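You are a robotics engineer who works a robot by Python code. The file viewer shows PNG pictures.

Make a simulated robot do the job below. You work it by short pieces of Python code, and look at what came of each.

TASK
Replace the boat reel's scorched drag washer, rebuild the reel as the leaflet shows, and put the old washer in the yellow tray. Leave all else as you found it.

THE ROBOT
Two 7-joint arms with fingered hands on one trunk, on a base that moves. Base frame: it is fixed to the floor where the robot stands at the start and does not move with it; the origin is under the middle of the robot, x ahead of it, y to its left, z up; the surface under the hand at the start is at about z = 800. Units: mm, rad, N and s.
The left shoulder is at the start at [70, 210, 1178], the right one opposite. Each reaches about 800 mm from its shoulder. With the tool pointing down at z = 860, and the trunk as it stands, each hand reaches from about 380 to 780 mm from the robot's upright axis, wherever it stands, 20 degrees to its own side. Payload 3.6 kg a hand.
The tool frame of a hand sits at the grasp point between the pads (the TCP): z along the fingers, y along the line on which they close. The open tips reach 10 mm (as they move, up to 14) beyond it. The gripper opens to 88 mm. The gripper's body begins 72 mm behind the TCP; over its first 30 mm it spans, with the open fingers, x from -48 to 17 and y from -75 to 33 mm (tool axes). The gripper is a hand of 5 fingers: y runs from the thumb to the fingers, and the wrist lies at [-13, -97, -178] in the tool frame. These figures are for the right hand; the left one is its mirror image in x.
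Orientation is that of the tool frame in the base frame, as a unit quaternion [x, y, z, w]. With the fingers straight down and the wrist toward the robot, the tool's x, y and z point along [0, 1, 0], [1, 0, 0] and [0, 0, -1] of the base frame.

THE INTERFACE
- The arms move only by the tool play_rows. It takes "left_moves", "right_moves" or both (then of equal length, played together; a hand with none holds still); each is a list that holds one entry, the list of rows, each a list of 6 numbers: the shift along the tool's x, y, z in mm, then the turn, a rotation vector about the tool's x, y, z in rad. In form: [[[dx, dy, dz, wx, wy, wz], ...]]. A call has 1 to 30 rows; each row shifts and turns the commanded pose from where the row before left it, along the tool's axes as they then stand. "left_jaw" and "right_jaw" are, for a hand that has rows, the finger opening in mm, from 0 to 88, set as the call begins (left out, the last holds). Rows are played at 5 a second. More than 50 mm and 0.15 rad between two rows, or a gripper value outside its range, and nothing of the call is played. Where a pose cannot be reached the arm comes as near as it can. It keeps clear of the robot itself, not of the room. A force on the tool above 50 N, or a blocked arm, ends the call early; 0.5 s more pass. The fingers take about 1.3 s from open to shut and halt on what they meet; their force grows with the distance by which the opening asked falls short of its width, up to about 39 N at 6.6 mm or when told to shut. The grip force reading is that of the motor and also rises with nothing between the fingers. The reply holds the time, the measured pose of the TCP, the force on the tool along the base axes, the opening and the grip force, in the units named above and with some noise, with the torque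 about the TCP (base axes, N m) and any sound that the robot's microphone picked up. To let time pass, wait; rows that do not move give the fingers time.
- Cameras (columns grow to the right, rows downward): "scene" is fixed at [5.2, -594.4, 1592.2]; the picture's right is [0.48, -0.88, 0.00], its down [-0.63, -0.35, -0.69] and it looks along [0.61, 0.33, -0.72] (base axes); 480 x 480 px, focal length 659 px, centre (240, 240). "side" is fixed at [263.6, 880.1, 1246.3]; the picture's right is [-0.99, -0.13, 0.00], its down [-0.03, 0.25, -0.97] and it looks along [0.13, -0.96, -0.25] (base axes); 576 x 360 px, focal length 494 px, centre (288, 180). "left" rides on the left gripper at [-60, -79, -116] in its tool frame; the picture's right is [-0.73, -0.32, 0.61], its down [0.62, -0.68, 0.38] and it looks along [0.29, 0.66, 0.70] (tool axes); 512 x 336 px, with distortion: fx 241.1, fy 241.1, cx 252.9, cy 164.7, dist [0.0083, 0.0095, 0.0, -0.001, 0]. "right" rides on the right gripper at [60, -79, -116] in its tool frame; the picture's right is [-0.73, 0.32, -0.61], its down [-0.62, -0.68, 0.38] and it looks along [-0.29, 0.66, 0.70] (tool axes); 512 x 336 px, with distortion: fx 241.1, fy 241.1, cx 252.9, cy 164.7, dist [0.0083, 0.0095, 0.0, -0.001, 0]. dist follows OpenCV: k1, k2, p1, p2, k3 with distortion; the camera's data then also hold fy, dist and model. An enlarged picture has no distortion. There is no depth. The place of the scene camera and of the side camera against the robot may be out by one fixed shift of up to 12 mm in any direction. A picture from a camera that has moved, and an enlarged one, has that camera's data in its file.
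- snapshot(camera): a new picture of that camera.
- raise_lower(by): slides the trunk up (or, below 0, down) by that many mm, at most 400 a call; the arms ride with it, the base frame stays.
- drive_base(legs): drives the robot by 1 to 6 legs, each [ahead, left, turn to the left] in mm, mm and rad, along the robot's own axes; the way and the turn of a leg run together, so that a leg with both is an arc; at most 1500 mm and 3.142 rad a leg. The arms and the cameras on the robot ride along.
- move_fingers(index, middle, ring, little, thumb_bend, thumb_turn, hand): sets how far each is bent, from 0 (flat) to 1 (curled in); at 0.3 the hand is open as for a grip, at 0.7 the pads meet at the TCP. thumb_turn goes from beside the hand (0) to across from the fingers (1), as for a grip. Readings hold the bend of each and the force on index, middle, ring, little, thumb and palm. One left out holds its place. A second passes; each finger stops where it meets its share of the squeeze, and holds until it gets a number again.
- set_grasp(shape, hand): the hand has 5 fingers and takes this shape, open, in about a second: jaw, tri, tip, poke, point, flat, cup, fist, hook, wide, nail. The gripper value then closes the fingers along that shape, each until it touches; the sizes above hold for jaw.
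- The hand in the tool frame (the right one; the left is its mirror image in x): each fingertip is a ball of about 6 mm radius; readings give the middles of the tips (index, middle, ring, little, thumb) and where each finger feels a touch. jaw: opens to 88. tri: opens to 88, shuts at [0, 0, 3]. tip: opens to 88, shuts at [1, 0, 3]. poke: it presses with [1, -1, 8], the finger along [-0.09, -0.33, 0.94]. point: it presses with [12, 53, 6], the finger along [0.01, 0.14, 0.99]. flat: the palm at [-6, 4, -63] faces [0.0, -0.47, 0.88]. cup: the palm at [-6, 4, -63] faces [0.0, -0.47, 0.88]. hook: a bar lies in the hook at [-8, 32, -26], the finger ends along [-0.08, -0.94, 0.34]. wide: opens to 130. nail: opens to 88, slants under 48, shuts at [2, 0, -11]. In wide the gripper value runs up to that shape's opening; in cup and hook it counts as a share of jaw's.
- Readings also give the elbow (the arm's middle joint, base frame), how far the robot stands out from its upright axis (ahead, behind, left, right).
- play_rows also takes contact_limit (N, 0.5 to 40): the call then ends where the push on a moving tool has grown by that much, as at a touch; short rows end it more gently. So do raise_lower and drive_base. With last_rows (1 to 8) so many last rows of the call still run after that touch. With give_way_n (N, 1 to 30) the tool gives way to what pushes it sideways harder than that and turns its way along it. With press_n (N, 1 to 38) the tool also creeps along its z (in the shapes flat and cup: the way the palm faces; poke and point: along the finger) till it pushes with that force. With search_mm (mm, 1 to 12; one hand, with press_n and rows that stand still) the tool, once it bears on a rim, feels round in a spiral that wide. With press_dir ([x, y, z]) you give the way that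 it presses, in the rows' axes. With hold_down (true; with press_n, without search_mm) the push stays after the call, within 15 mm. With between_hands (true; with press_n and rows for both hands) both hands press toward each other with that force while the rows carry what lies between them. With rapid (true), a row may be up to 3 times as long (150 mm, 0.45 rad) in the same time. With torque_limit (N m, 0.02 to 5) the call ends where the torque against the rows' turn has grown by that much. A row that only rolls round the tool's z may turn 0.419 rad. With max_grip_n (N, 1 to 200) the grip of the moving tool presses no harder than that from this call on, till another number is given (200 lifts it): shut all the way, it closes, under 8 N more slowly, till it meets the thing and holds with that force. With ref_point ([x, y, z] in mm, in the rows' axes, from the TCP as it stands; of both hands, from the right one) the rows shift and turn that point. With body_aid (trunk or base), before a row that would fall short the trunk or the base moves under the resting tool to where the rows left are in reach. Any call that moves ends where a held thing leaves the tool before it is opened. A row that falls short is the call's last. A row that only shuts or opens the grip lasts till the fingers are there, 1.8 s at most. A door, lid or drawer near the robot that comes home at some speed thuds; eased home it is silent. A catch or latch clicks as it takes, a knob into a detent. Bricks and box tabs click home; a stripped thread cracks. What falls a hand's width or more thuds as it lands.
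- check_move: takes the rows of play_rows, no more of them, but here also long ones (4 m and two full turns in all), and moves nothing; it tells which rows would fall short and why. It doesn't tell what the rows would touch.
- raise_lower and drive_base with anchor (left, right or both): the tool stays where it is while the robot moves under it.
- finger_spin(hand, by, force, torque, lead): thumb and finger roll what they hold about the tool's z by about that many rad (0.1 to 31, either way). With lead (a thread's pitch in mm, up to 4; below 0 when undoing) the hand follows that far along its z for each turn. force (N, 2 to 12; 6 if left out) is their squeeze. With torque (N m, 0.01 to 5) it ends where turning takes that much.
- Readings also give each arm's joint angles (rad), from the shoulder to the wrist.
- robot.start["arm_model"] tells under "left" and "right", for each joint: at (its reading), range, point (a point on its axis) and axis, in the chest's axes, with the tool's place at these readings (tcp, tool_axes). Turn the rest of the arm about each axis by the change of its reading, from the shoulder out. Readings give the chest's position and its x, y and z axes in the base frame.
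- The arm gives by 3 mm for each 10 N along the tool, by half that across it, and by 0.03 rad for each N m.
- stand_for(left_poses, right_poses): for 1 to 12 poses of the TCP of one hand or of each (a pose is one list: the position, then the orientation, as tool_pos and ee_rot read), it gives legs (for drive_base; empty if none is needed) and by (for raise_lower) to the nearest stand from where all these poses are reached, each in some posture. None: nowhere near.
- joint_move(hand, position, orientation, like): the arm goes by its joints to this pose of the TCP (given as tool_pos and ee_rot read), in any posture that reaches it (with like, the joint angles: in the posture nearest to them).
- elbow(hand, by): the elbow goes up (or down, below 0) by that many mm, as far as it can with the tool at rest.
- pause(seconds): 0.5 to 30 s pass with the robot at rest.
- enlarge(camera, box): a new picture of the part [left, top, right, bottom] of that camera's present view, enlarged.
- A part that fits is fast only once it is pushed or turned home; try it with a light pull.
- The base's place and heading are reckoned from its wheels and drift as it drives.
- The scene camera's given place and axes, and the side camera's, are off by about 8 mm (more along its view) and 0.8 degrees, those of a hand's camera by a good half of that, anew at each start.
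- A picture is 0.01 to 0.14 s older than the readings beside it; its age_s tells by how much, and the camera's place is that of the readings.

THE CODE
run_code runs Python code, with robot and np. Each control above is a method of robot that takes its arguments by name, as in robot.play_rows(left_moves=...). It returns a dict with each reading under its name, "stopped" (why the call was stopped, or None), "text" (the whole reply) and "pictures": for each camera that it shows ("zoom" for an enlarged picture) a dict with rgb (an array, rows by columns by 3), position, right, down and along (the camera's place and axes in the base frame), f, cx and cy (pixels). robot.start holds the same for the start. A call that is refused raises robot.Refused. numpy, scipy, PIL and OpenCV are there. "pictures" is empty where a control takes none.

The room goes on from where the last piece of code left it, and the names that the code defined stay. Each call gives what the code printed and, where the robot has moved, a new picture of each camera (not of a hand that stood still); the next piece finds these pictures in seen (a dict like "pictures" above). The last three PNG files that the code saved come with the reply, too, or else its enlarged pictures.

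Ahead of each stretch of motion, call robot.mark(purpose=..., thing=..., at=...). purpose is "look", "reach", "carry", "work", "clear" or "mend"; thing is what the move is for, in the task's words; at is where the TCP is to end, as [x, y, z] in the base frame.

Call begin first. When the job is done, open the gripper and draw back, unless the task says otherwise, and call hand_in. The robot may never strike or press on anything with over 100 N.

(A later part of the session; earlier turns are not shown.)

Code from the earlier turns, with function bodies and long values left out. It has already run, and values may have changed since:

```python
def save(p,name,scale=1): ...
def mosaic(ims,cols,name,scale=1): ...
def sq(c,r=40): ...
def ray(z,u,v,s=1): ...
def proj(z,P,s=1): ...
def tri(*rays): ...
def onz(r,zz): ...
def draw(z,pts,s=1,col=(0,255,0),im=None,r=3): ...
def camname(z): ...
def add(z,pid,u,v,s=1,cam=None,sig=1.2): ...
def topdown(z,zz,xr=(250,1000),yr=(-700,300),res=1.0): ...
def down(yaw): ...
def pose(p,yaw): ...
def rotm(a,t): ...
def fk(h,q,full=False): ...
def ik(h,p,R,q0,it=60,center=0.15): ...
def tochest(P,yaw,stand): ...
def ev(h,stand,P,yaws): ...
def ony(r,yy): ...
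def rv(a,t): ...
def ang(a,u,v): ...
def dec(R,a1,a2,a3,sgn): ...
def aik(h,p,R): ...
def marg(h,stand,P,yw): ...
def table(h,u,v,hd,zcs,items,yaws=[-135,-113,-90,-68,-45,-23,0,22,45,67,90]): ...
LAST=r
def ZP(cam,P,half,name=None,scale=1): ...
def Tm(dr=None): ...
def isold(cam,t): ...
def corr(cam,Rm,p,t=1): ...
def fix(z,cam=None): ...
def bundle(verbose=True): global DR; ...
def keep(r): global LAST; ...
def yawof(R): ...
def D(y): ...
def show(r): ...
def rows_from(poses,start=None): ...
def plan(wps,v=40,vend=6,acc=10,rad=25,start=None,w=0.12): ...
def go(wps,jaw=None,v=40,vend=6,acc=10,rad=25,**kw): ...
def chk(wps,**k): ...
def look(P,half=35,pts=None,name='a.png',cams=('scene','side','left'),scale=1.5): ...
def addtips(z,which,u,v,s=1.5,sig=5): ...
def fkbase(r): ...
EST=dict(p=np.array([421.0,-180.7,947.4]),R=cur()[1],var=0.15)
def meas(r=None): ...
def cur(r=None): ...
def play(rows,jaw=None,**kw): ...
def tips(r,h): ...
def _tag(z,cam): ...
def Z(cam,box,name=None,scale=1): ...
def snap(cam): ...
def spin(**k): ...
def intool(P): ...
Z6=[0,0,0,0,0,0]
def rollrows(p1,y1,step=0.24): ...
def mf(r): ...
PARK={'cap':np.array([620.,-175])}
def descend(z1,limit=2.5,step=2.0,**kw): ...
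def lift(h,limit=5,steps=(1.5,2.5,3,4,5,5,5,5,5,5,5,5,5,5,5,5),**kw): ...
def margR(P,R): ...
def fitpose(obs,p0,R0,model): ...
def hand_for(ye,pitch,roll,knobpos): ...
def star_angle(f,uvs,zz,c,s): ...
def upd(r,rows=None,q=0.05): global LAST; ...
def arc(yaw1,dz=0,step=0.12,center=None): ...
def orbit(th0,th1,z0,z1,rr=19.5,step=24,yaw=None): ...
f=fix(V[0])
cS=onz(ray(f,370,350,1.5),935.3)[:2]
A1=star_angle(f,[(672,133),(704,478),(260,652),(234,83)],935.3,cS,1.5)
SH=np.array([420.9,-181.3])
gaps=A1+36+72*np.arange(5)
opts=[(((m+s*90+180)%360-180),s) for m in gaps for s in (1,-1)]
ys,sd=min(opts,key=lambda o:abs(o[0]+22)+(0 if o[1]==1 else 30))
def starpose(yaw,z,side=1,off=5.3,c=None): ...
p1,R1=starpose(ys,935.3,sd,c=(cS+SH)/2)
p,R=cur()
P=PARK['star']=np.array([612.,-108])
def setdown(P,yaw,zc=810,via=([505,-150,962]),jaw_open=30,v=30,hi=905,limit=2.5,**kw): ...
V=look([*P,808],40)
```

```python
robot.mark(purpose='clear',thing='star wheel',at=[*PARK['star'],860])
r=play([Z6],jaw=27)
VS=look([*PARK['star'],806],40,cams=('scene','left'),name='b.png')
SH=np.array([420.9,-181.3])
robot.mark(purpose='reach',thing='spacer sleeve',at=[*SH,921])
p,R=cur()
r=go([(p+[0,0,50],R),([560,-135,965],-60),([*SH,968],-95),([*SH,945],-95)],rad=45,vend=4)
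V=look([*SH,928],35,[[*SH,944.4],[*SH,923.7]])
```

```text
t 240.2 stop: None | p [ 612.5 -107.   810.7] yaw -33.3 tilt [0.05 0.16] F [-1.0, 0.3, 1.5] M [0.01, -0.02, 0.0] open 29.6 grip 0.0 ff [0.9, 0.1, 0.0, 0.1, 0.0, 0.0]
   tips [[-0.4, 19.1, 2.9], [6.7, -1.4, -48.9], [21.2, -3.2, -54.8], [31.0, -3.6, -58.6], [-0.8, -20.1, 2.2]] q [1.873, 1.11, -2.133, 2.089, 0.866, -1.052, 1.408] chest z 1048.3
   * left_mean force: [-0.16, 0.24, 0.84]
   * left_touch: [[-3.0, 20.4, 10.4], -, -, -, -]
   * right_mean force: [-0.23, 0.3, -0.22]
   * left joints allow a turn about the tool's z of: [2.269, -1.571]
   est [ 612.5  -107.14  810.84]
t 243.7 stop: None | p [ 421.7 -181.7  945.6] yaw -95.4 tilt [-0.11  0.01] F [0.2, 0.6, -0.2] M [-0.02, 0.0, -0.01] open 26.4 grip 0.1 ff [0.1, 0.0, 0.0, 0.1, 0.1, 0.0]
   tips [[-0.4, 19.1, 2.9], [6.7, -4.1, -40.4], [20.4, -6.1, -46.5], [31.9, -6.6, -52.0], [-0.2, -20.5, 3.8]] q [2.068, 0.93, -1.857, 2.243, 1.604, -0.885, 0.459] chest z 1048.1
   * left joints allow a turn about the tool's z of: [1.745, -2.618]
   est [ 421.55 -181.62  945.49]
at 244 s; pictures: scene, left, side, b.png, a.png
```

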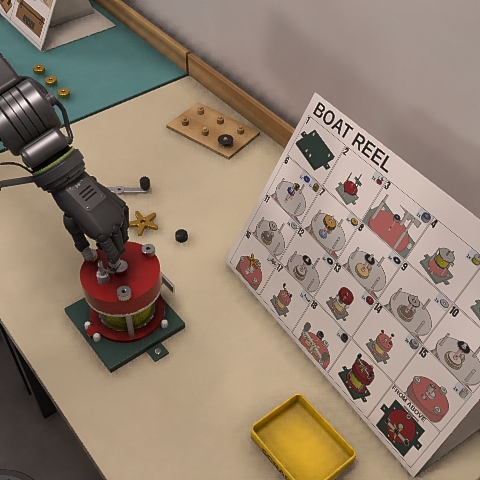

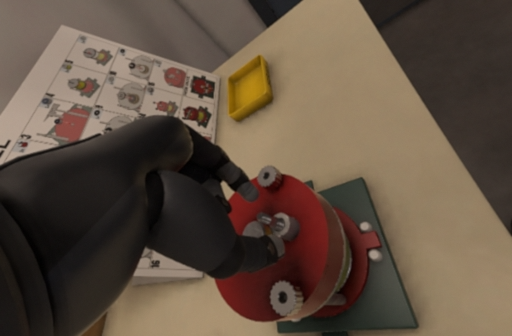

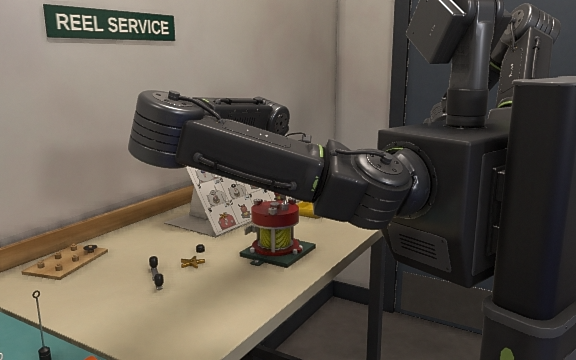

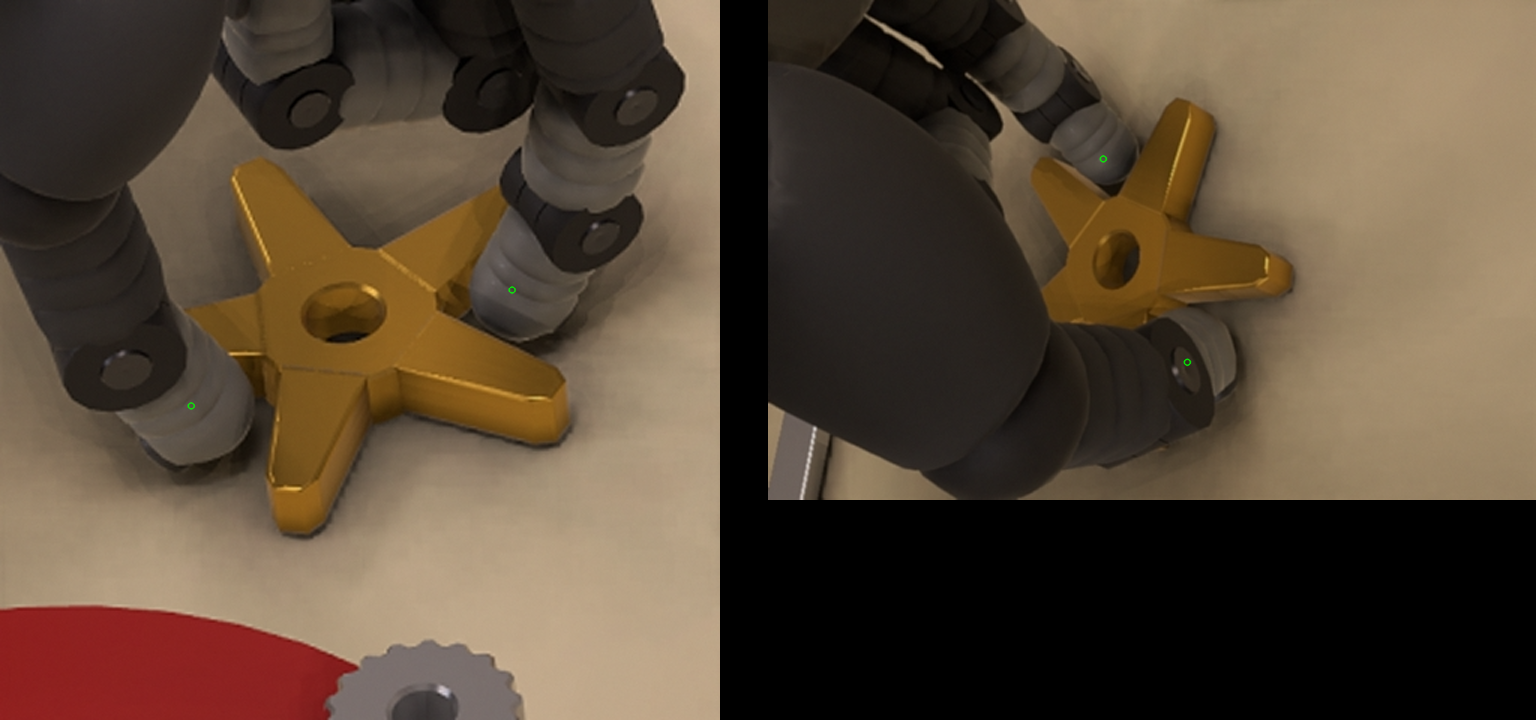

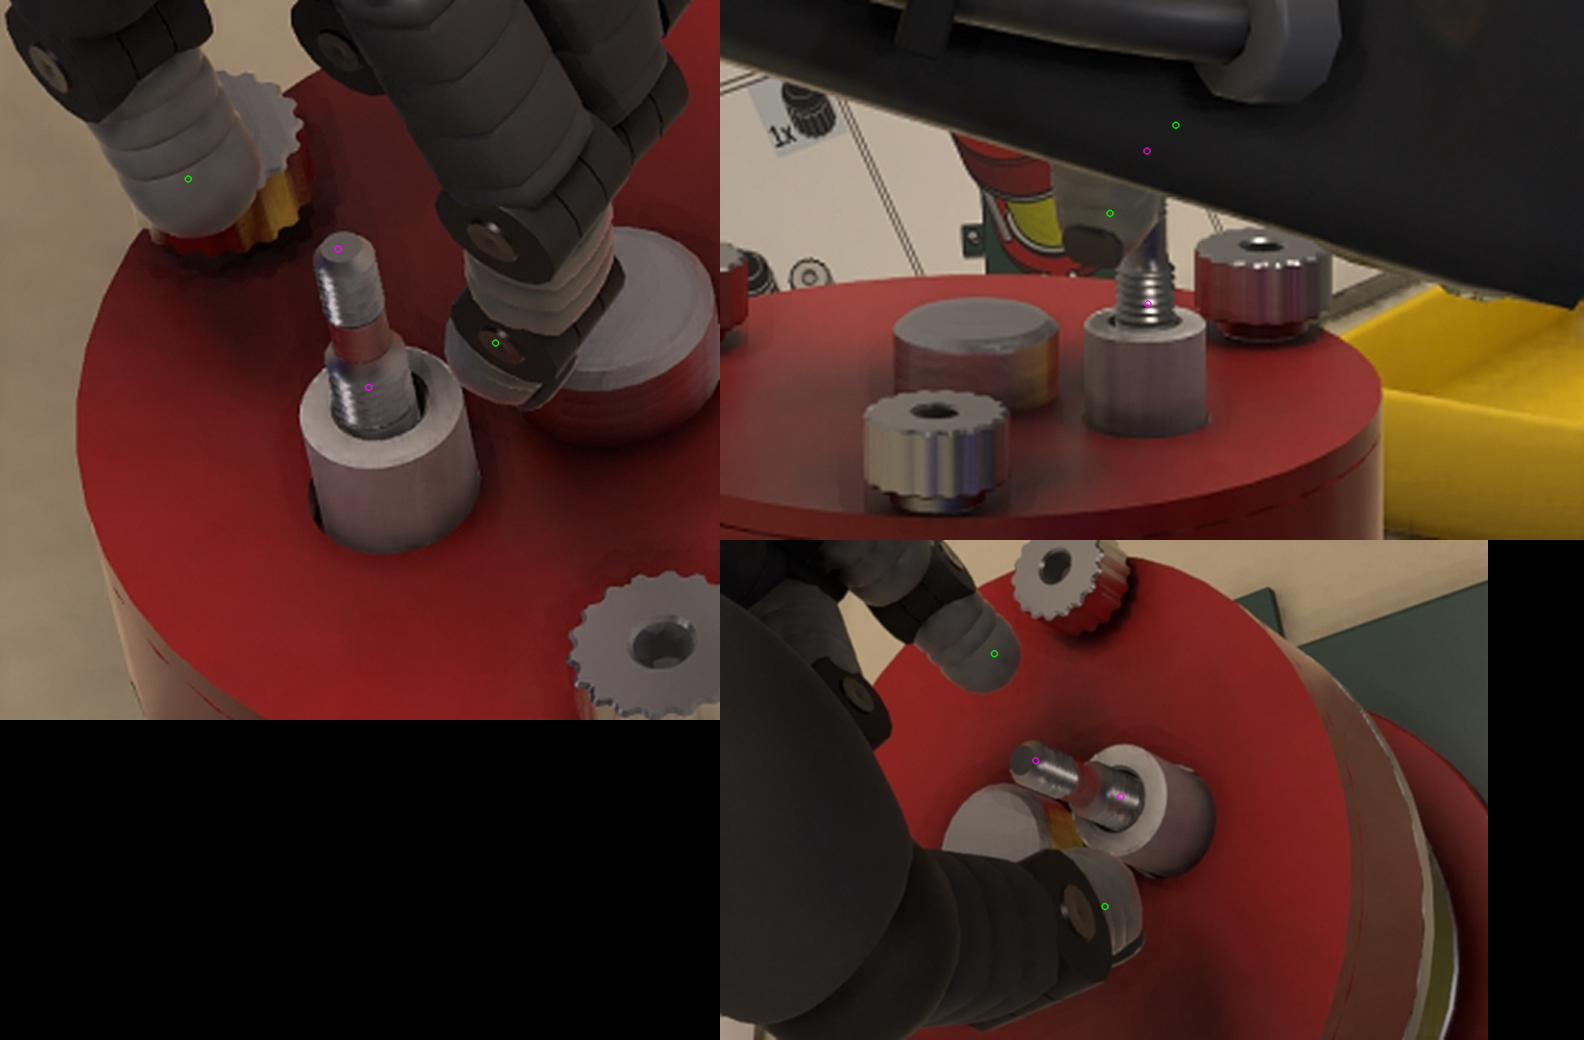

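```python
f0,f1,f2=[fix(v) for v in V]
print('sleeve top',tri(ray(f0,381,408,1.5),ray(f1,426,321,1.5)),onz(ray(f2,1121-720,798-540,1.5),921.3))
print('stud',onz(ray(f0,344,248,1.5),944.4),onz(ray(f2,1024-720,762-540,1.5),944.4))
def zat(f,u,v,s,xy):
    o,d=ray(f,u,v,s);t=((np.array(xy)-o[:2])@d[:2])/(d[:2]@d[:2]);return (o+t*d)[2]
tc=np.array([263.6,880.1])-SH;tc/=np.linalg.norm(tc)
print('cover top',zat(f1,426,436,1.5,SH+7.9*tc))
nl=np.array([443.5,-145.3]);print('nutL top',zat(f1,216,411,1.5,nl),'knurl bottom',zat(f1,216,499,1.5,nl+9*tc),'neck bottom',zat(f1,216,512,1.5,nl+6.5*tc),'dia',(1008-863)/1.5/f1['f']*np.linalg.norm(np.r_[nl,920]-f1['position']))
print('boss top',zat(f1,256,320,1.5,[443,-191]))
print('nutR',onz(ray(f0,662,642,1.5),920.3),onz(ray(f2,1055-720,566-540,1.5),920.3))
PARK['starc']=onz(ray(fix(VS[0]),343,312,1.5),807.4);print(PARK['starc'])
```

```text
sleeve top (array([ 421.13, -182.23,  920.99]), [0.14, 0.14]) [ 421.81 -182.4   921.3 ]
stud [ 421.25 -181.77  944.4 ] [ 422.42 -182.28  944.4 ]
cover top 908.1541722506968
nutL top 919.6164881947891 knurl bottom 910.850336795422 neck bottom 908.3165765903112 dia 18.403824264463207
boss top 917.948396932811
nutR [ 409.98 -223.24  920.3 ] [ 411.19 -223.81  920.3 ]
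[ 616.61 -102.76  807.4 ]
at 244 s; pictures: none, as the robot has not moved
```

```python
SH=np.array([421.3,-181.8])
r=go([([421.8,-182.1,919.8],-95)],v=8,acc=4,vend=2,contact_limit=4,jaw=25)
r=play([Z6,Z6,Z6],jaw=0,max_grip_n=7)
SLG=(cur()[0].copy(),yawof(cur()[1]))
V=look([*SH,920],30,[[*SH,944.4]])
```

```text
t 245.3 stop: None | p [ 419.7 -182.   920.1] yaw -95.4 tilt [-0.23  0.01] F [0.8, 0.2, -1.3] M [-0.03, 0.04, -0.01] open 25.4 grip 0.1 ff [0.0, 0.0, 0.1, 0.0, 0.0, 0.0]
   tips [[0.1, 18.6, 2.9], [6.7, -4.1, -40.4], [20.4, -6.1, -46.5], [31.9, -6.6, -52.0], [-0.1, -18.7, 3.7]] q [2.016, 0.929, -1.887, 2.262, 1.51, -0.85, 0.499] chest z 1048.1
   * left joints allow a turn about the tool's z of: [1.745, -2.793]
   est [ 420.62 -182.04  919.97]
t 247.5 stop: None | p [ 421.5 -183.3  921.8] yaw -95.4 tilt [-0.12 -0.11] F [5.2, -3.6, 6.1] M [-0.03, 0.01, 0.01] open 0.1 grip 7.4 ff [0.0, 0.1, 0.0, 0.0, 0.1, 0.1]
   tips [[-1.2, 6.3, 2.9], [6.9, -2.3, -46.5], [20.1, -6.5, -52.7], [30.0, -4.5, -58.4], [6.9, -0.6, 0.6]] q [2.016, 0.929, -1.887, 2.258, 1.511, -0.848, 0.496] chest z 1048.1
   * left_mean force: [1.03, 0.32, 1.89]
   * right_mean force: [0.04, -0.13, -0.1]
   * left joints allow a turn about the tool's z of: [1.745, -2.793]
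   est [ 420.99 -182.57  920.73]
at 248 s; pictures: scene, left, side, a.png
```

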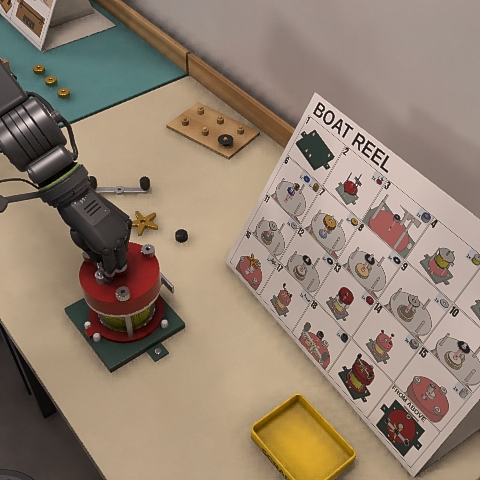

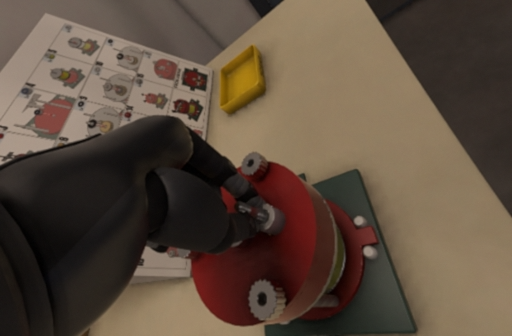

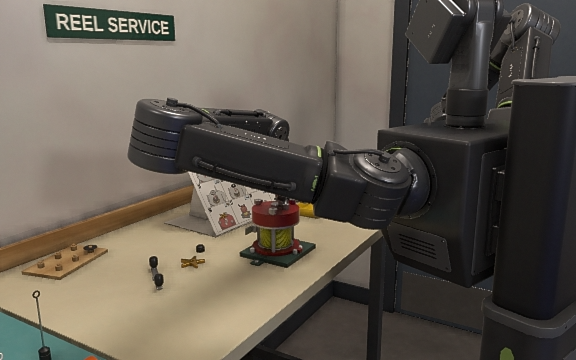

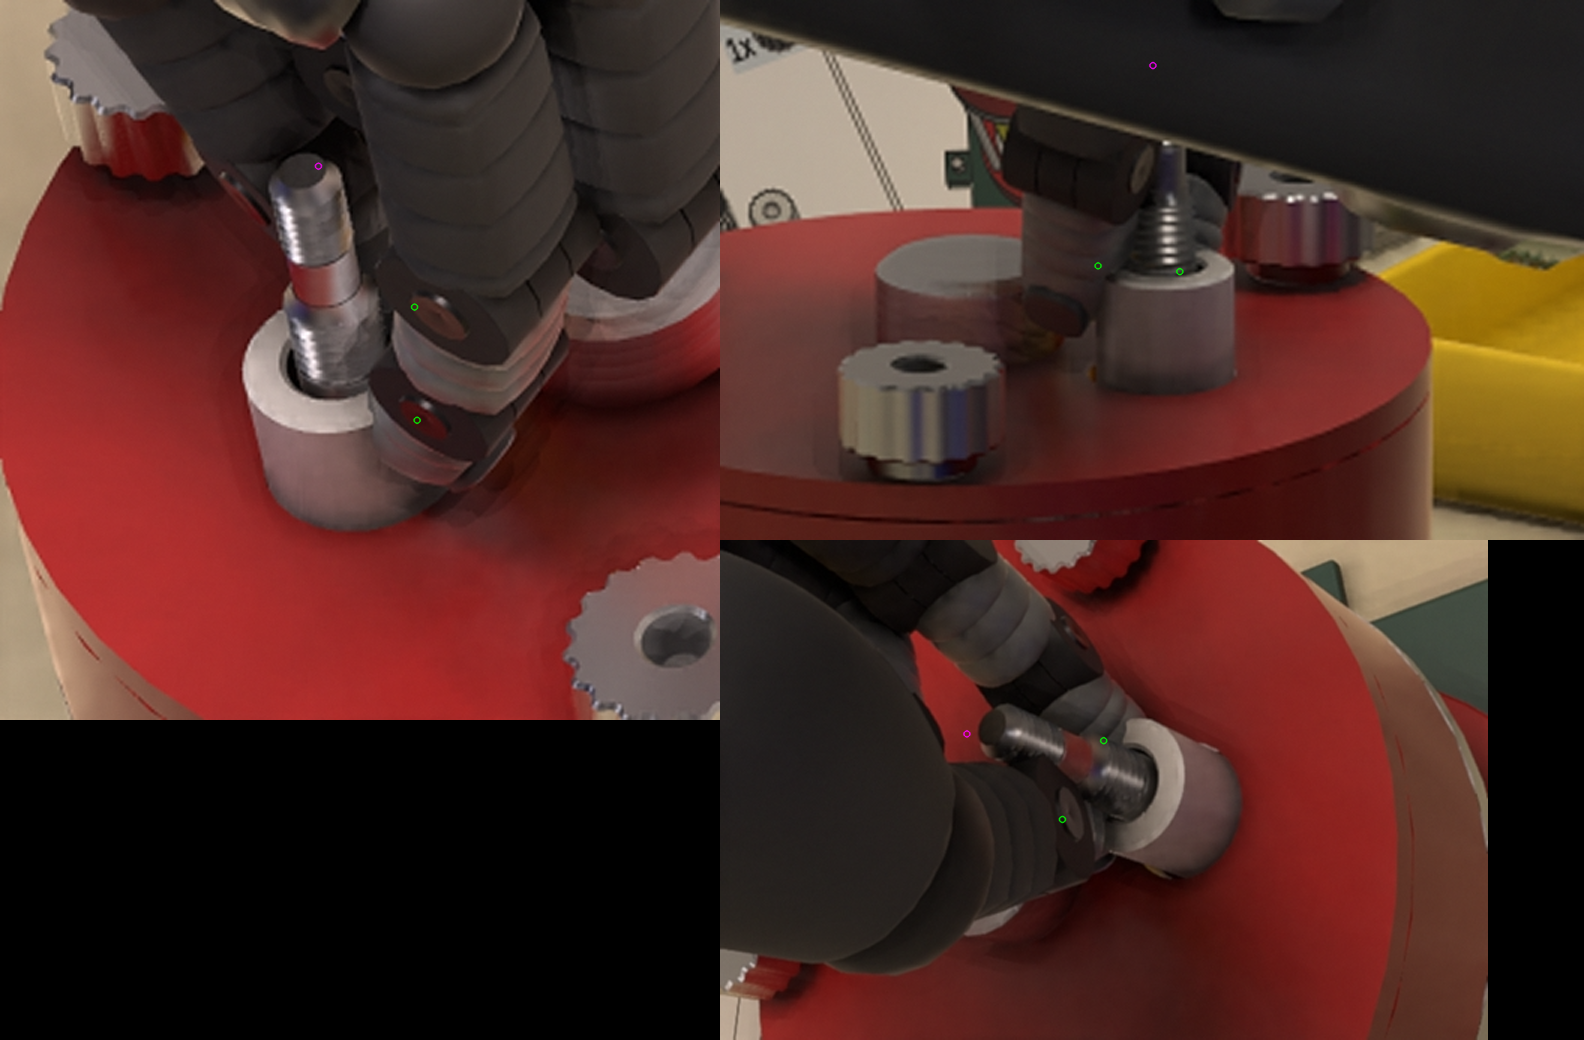

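```python
f0,f1,f2=[fix(v) for v in V]
a=tri(ray(f0,329,368,1.5),ray(f1,446,268,1.5));print(a,intool(a[0]))
b=onz(ray(f2,993-720,728-540,1.5),944.4);print(b,intool(b),onz(ray(f0,300,170,1.5),944.4))
print(LAST['text'])
robot.mark(purpose='mend',thing='spacer sleeve',at=[*SH,920])
r=play([Z6,Z6,Z6],jaw=25)
V=look([*SH,920],30,[[*SH,944.4]])
```

```text
(array([ 419.31, -180.38,  920.5 ]), [0.51, 0.51]) [-1.87 -2.03  0.23]
[ 418.17 -179.81  944.4 ] [ -3.11  -2.45 -23.67] [ 420.2  -180.75  944.4 ]
time_s: 247.5
left_tool_pos: [421.5, -183.3, 921.8]
left_ee_rot: [0.999, -0.047, -0.001, 0.001]
left_contact_force: [5.2, -3.6, 6.1]
left_mean force: [1.03, 0.32, 1.89]
left_moment: [-0.03, 0.01, 0.01]
left_opening: 0.1
left_grip_force: 7.4
left_shape: tip
left_bend: [0.7, 0.98, 1.0, 1.0, 0.7, 1.0]
left_finger forces: [0.0, 0.1, 0.0, 0.0, 0.1, 0.1]
left_fingertips: [[-1.2, 6.3, 2.9], [6.9, -2.3, -46.5], [20.1, -6.5, -52.7], [30.0, -4.5, -58.4], [6.9, -0.6, 0.6]]
left_joint angles: [2.016, 0.929, -1.887, 2.258, 1.511, -0.848, 0.496]
left_elbow: [543.6, 186.6, 1128.7]
right_tool_pos: [112.0, -535.4, 899.4]
right_ee_rot: [0.919, 0.395, 0.001, -0.001]
right_contact_force: [0.3, -0.4, -0.2]
right_mean force: [0.04, -0.13, -0.1]
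right_moment: [0.0, 0.02, -0.01]
right_opening: 87.4
right_grip_force: 0.2
right_shape: jaw
right_bend: [0.3, 0.3, 0.3, 0.3, 0.3, 0.97]
right_finger forces: [0.0, 0.0, 0.1, 0.0, 0.0, 0.0]
right_fingertips: [[4.9, 48.9, 1.8], [-9.4, 49.5, 2.8], [-23.8, 50.1, 0.0], [-35.9, 48.2, -15.6], [-0.5, -50.4, 1.2]]
right_joint angles: [-0.178, 2.56, -0.405, 2.175, 1.614, -0.052, 0.836]
right_elbow: [-111.8, -330.3, 1290.3]
left joints allow a turn about the tool's z of: [1.745, -2.793]
trunk travel left (down, up): [-584.0, 356.0]
robot x, y, heading: [53.8, 44.1, -0.758]
stands out: [505.0, 267.0, 508.0, 463.0]
chest position: [56.1, 45.1, 1048.1]
chest axes: [[0.726, -0.6877, -0.0026], [0.6877, 0.726, 0.0004], [0.0017, -0.0021, 1.0]]
t 249.5 stop: None | p [ 421.1 -182.9  921.8] yaw -95.4 tilt [-0.23  0.01] F [0.1, -0.6, -0.7] M [0.01, -0.02, 0.0] open 24.7 grip 0.0 ff [0.1, 0.0, 0.0, 0.0, 0.0, 0.1]
   tips [[-0.1, 18.0, 2.9], [8.1, -2.8, -39.0], [21.1, -6.4, -46.4], [30.9, -7.2, -52.5], [-0.2, -19.2, 1.6]] q [2.016, 0.927, -1.885, 2.257, 1.515, -0.85, 0.494] chest z 1048.1
   * left_mean force: [1.36, -1.5, 1.1]
   * right_mean force: [0.01, -0.02, -0.08]
   * left joints allow a turn about the tool's z of: [1.745, -2.618]
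   est [ 421.03 -182.69  921.12]
at 250 s; pictures: scene, left, side, a.png
```

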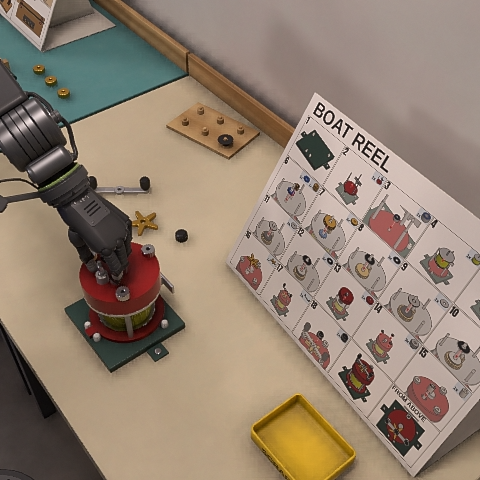

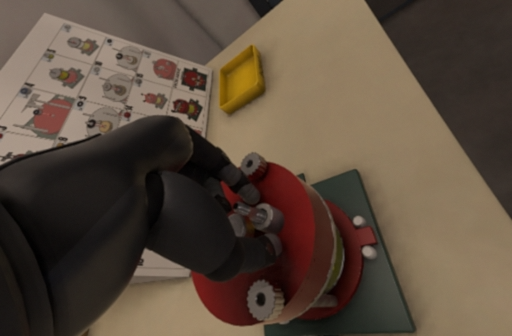

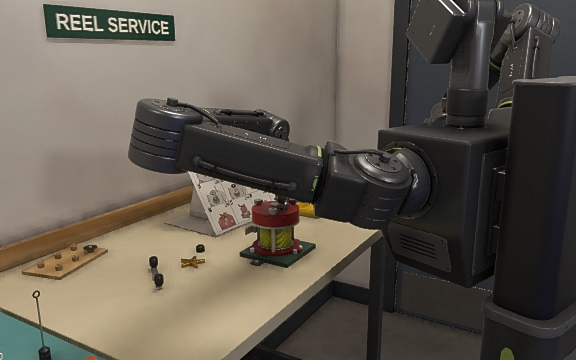

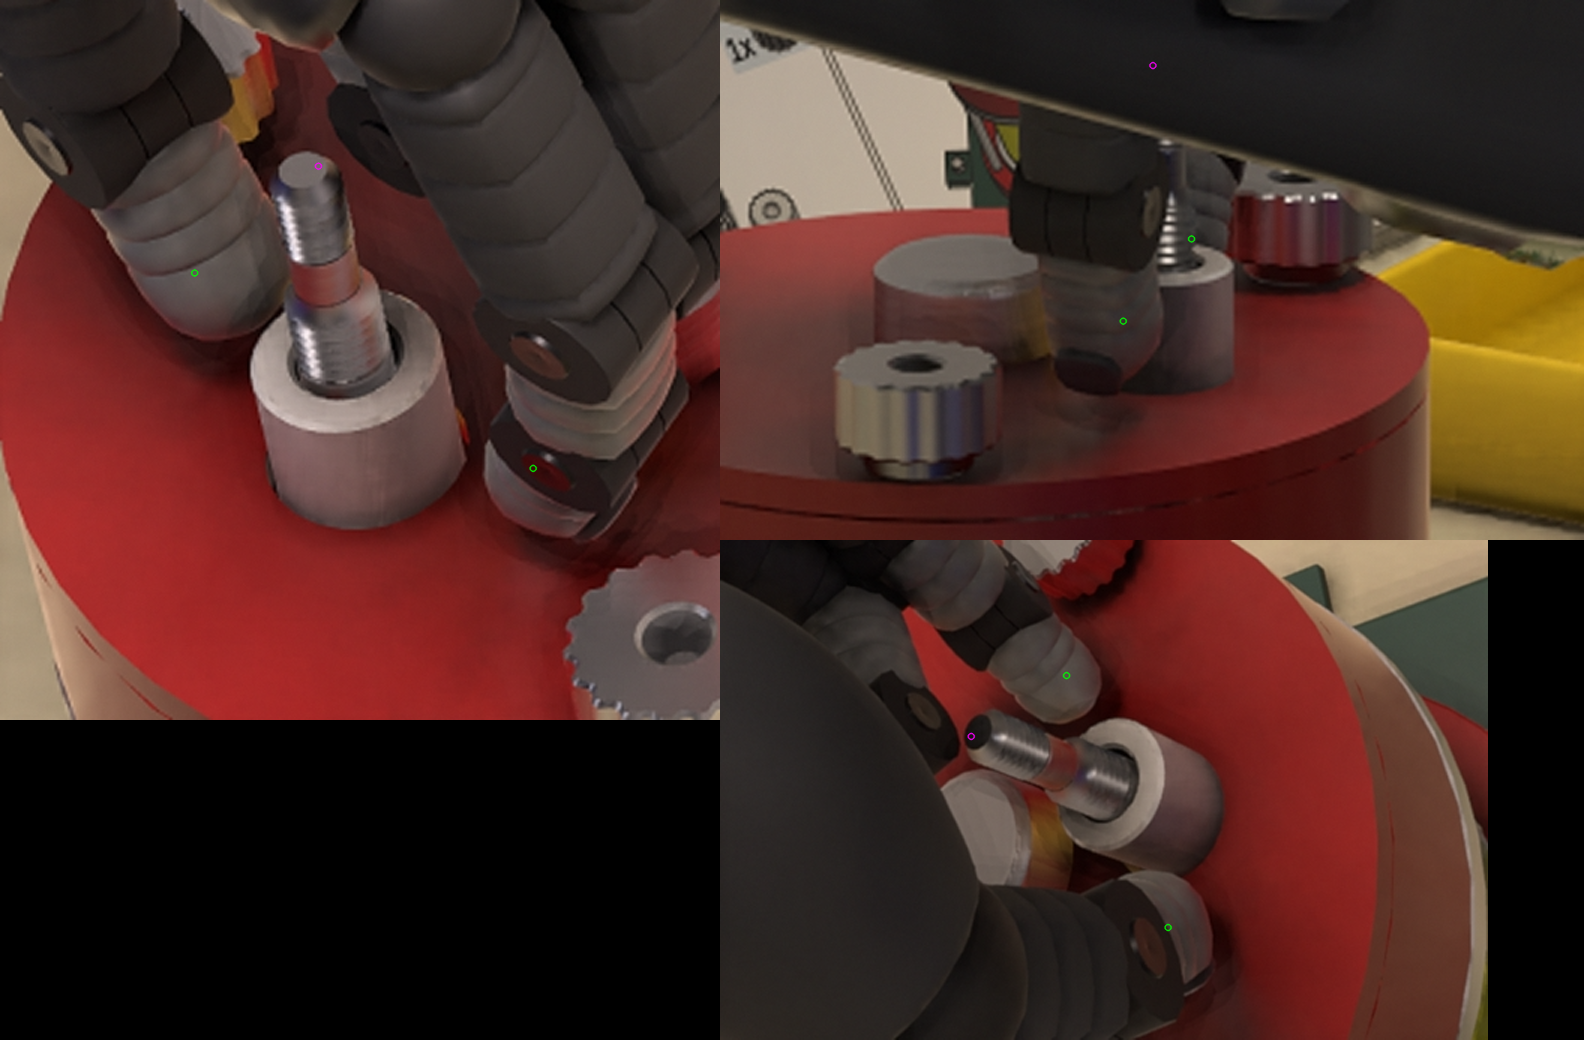

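```python
f0,f1,f2=[fix(v) for v in V]
a=tri(ray(f0,346,361,1.5),ray(f1,444,268,1.5));print(a,intool(a[0]))
b=onz(ray(f2,1112-720,785-540,1.5),a[0][2]);print(b,intool(b))
b2=onz(ray(f2,978-720,732-540,1.5),944.4);print(b2,intool(b2),onz(ray(f0,302,169,1.5),944.4))
tgt=(a[0]+b)/2
p,R=cur()
EST['p']=np.array([421.2,-183.0,921.7])
r=play(rows_from([([tgt[0],tgt[1],920.3],R),([tgt[0],tgt[1],919.0],R)])+[Z6,Z6],jaw=19)
r=play([Z6,Z6,Z6],jaw=12.5,max_grip_n=5)
V=look([*SH,920],30,[[*SH,944.4]])
```

```text
(array([ 420.07, -181.29,  920.47]), [0.03, 0.03]) [-1.08 -1.3   0.65]
[ 419.98 -181.55  920.47] [-1.14 -1.03  0.65]
[ 420.33 -181.49  944.4 ] [ -0.88  -1.11 -23.28] [ 420.36 -180.83  944.4 ]
t 250.4 stop: None | p [ 420.2 -181.1  919.4] yaw -95.4 tilt [-0.23 -0.1 ] F [0.3, 0.1, 2.6] M [-0.05, 0.0, 0.01] open 18.8 grip 0.1 ff [2.3, 0.4, 0.0, 0.0, 0.0, 0.0]
   tips [[0.7, 14.6, 4.5], [8.1, -3.2, -40.0], [21.1, -6.4, -46.4], [30.9, -7.2, -52.5], [0.0, -17.3, 3.4]] q [2.009, 0.932, -1.888, 2.269, 1.497, -0.848, 0.506] chest z 1048.1
   * left_mean force: [-0.17, 0.08, 2.14]
   * left_touch: [[-3.1, 17.1, 10.4], [2.3, 5.6, -26.3], -, -, -]
   * right_mean force: [-0.5, -0.06, 0.07]
   * left joints allow a turn about the tool's z of: [1.92, -2.793]
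   est [ 420.09 -181.31  919.14]
t 251.9 stop: None | p [ 420.5 -180.9  919.4] yaw -95.4 tilt [-0.23  0.01] F [0.0, -0.5, 2.5] M [-0.05, 0.07, 0.0] open 12.1 grip 0.2 ff [0.1, 0.0, 0.1, 0.0, 0.1, 0.0]
   tips [[-1.9, 8.6, 2.4], [7.5, -2.3, -45.9], [20.8, -4.9, -51.7], [30.6, -6.1, -57.5], [0.1, -12.5, 2.2]] q [2.011, 0.932, -1.888, 2.269, 1.497, -0.848, 0.506] chest z 1048.1
   * left_mean force: [0.21, -0.46, 2.44]
   * right_mean force: [0.04, 0.21, 0.2]
   * left joints allow a turn about the tool's z of: [1.92, -2.793]
   est [ 420.23 -181.17  919.23]
at 252 s; pictures: scene, left, side, a.png
```

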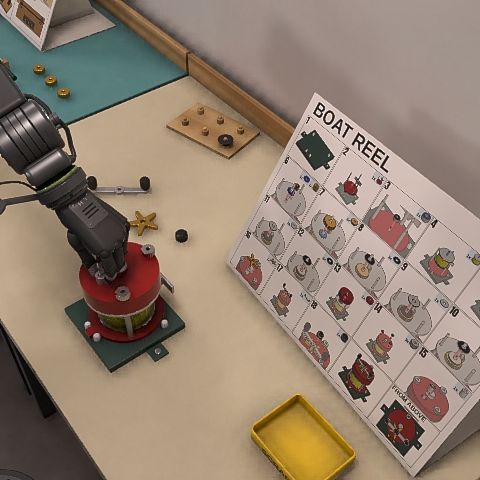

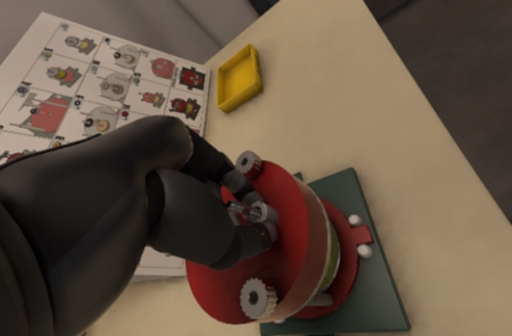

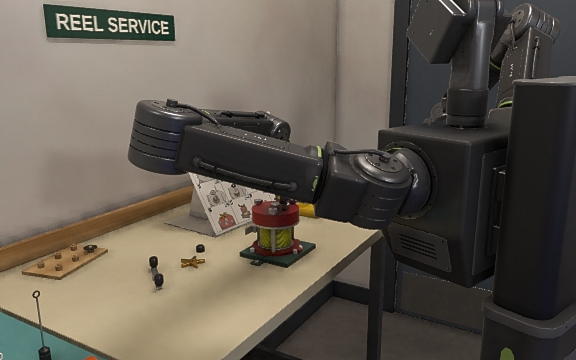

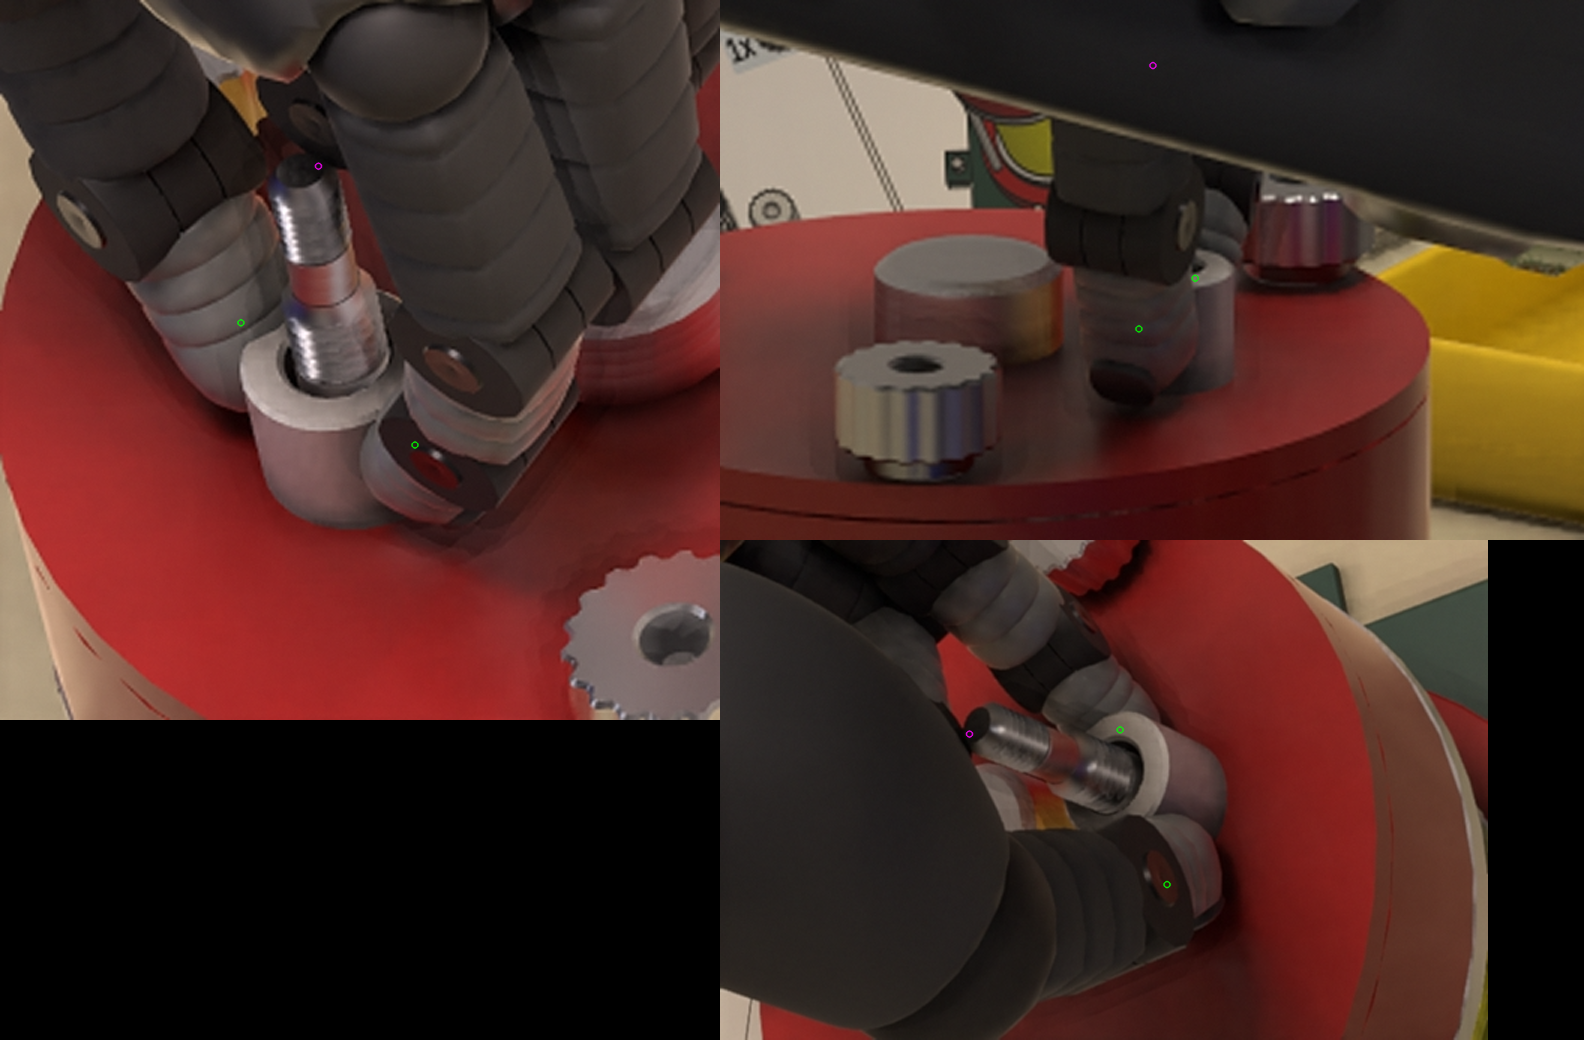

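```python
robot.mark(purpose='carry',thing='spacer sleeve',at=[*SH,926])
p,R=cur()
r=play(rows_from([(p+[0,0,z],R) for z in (1,2.5,4,5)])+[Z6,Z6,Z6],contact_limit=5)
V=look([*SH,920],30,[[*SH,944.4]])
```

```text
t 252.7 stop: stopped in row 1 (left hand): the force on the tool changed by as much as was asked; the commanded pose now lies on the row's line, as far along as the tool got | p [ 420.7 -180.8  919.7] yaw -95.4 tilt [-0.23  0.01] F [0.4, 0.9, 0.3] M [0.01, -0.02, -0.02] open 13.3 grip 0.9 ff [0.0, 0.1, 0.0, 0.0, 0.0, 0.0]
   tips [[-0.3, 12.8, 3.9], [7.3, -2.5, -41.7], [20.5, -4.8, -48.6], [31.4, -7.1, -53.3], [-0.1, -12.9, 2.9]] q [2.011, 0.932, -1.887, 2.269, 1.501, -0.85, 0.504] chest z 1048.0
   * left joints allow a turn about the tool's z of: [1.92, -2.793]
   * stopped in row 1 (left hand): the force on the tool changed by as much as was asked; the commanded pose now lies on the row's line, as far along as the tool got
   est [ 420.7 -180.8  919.7]
at 253 s; pictures: scene, side, a.png
```

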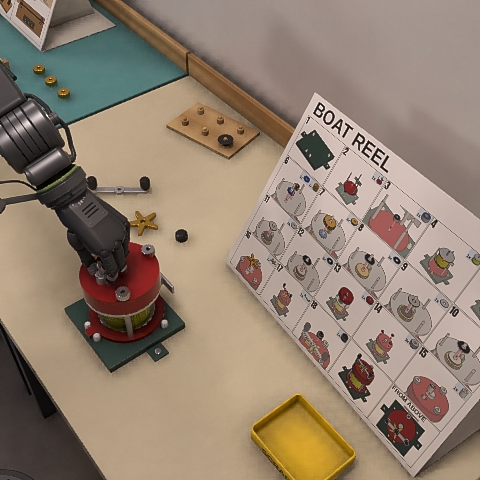

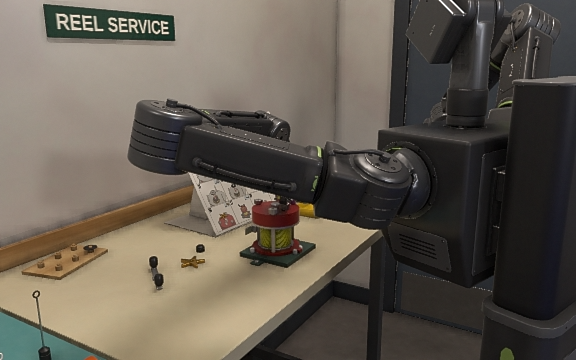

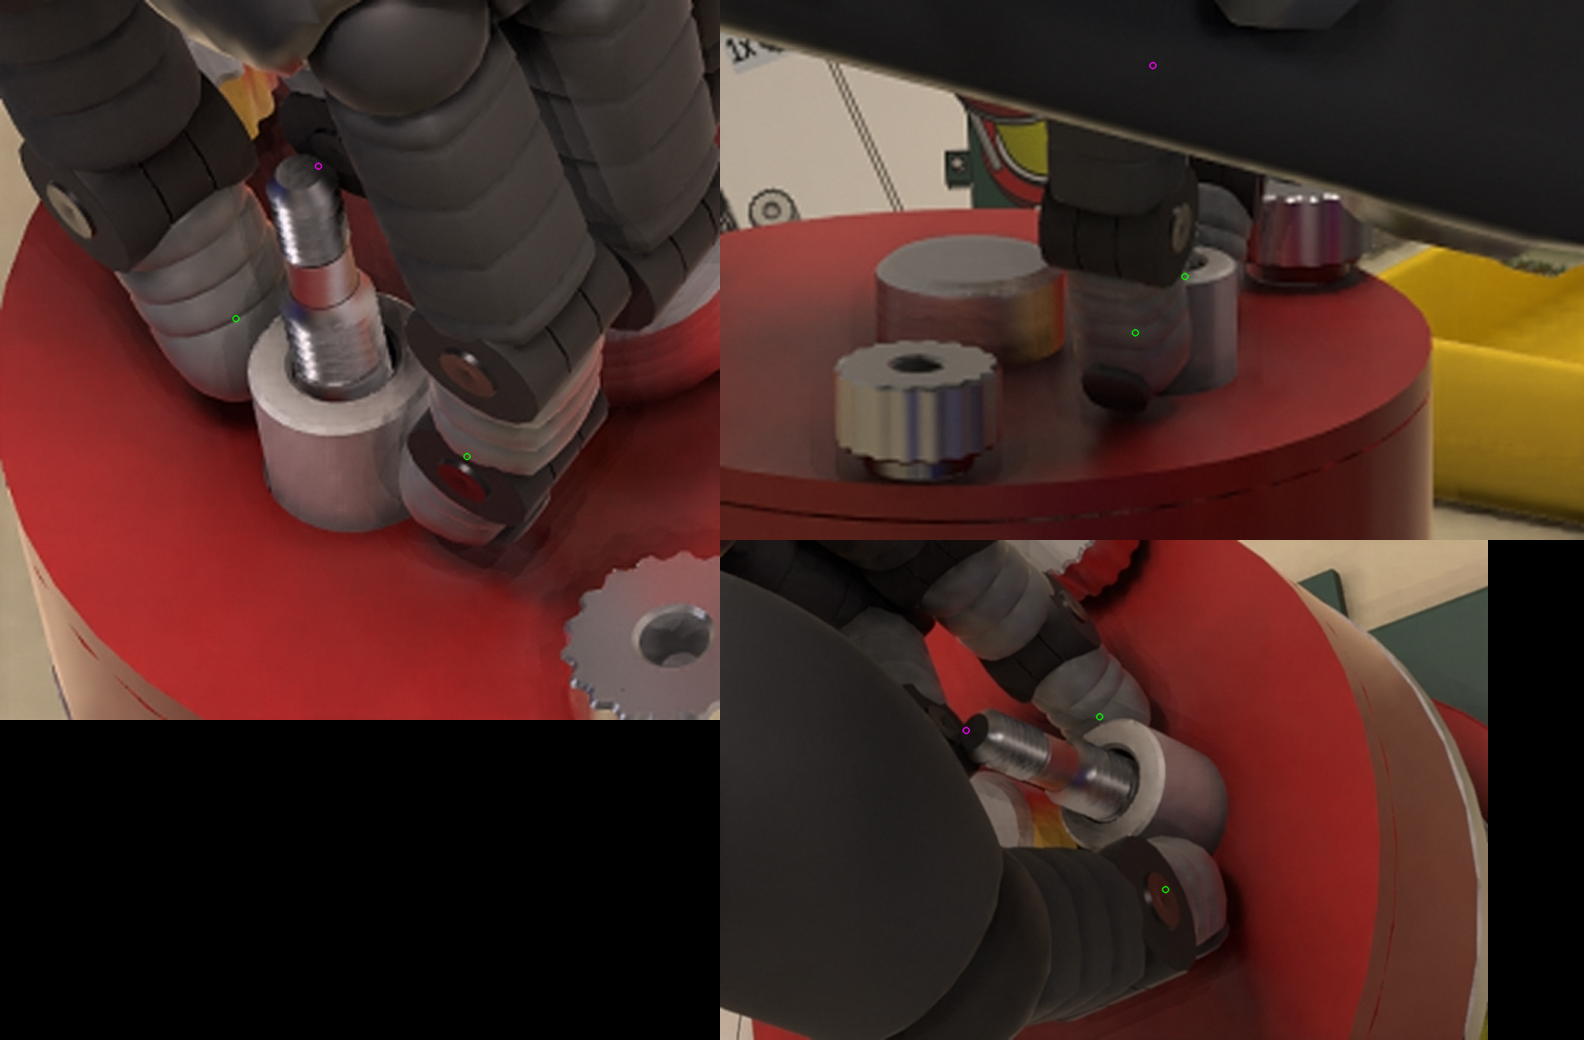

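```python
p,R=cur()
r=play(rows_from([(p+[0,0,z],R) for z in (1,2.5,4,5)])+[Z6,Z6,Z6])
print(r['text'][:900])
V=look([*SH,920],30,[[*SH,944.4]])
```

```text
(off the plan by [-3.1  0.8 -3.5] )
t 254.8 stop: None | p [ 417.6 -180.   921.2] yaw -95.4 tilt [-0.23  0.01] F [0.5, -0.3, 0.4] M [-0.02, -0.03, 0.0] open 10.5 grip 1.0 ff [0.8, 0.0, 0.0, 0.0, 0.7, 0.0]
   tips [[0.5, 12.0, 3.4], [7.2, -2.3, -42.0], [21.0, -4.9, -47.9], [29.4, -7.1, -54.4], [1.3, -13.2, 2.9]] q [2.018, 0.932, -1.878, 2.271, 1.513, -0.859, 0.504] chest z 1048.1
   * left_mean force: [0.01, -0.22, 0.18]
   * left_touch: [[-0.1, 6.7, 4.4], -, -, -, [0.9, -8.3, 3.7]]
   * right_mean force: [-0.15, 0.03, -0.06]
   * left joints allow a turn about the tool's z of: [1.745, -2.793]
   est [ 417.6 -180.   921.2]
time_s: 254.8
left_tool_pos: [417.6, -180.0, 921.2]
left_ee_rot: [0.999, -0.047, -0.002, 0.0]
left_contact_force: [0.5, -0.3, 0.4]
left_mean force: [0.01, -0.22, 0.18]
left_moment: [-0.02, -0.03, 0.0]
left_opening: 10.5
left_grip_force: 1.0
left_shape: tip
left_bend: [0.64, 0.94, 0.97, 0.98, 0.65, 1.0]
left_finger forces: [0.8, 0.0, 0.0, 0.0, 0.7, 0.0]
left_fingertips: [[0.5, 12.0, 3.4], [7.2, -2.3, -42.0], [21.0, -4.9, -47.9], [29.4, -7.1, -54.4], [1.3, -13.2, 2.9]]
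left_touch: [[-0.1, 6.7, 4.4], -, -, -, [0.9, -8.3, 3.7]]
left_joint angles: [2.018, 0.932, -1.878, 2.271, 1.513, -0.859, 0.504]
left_elbow: [544.6, 190.2, 1128.2]
right_tool_pos: [111.9, -535.2, 899.4]
right_ee_rot: [0.919, 0.395, 0.001, -0.001]
right_contact_force: [-0.2, -0.2, -0.5]
right_mean force: [-0.15, 0.03, -0.06]
right_moment: [-0.01, 0.01, 0.01]
right_opening: 87.4
right_grip_force: 0.1
right_shape: jaw
right_ben
at 255 s; pictures: scene, left, side, a.png
```

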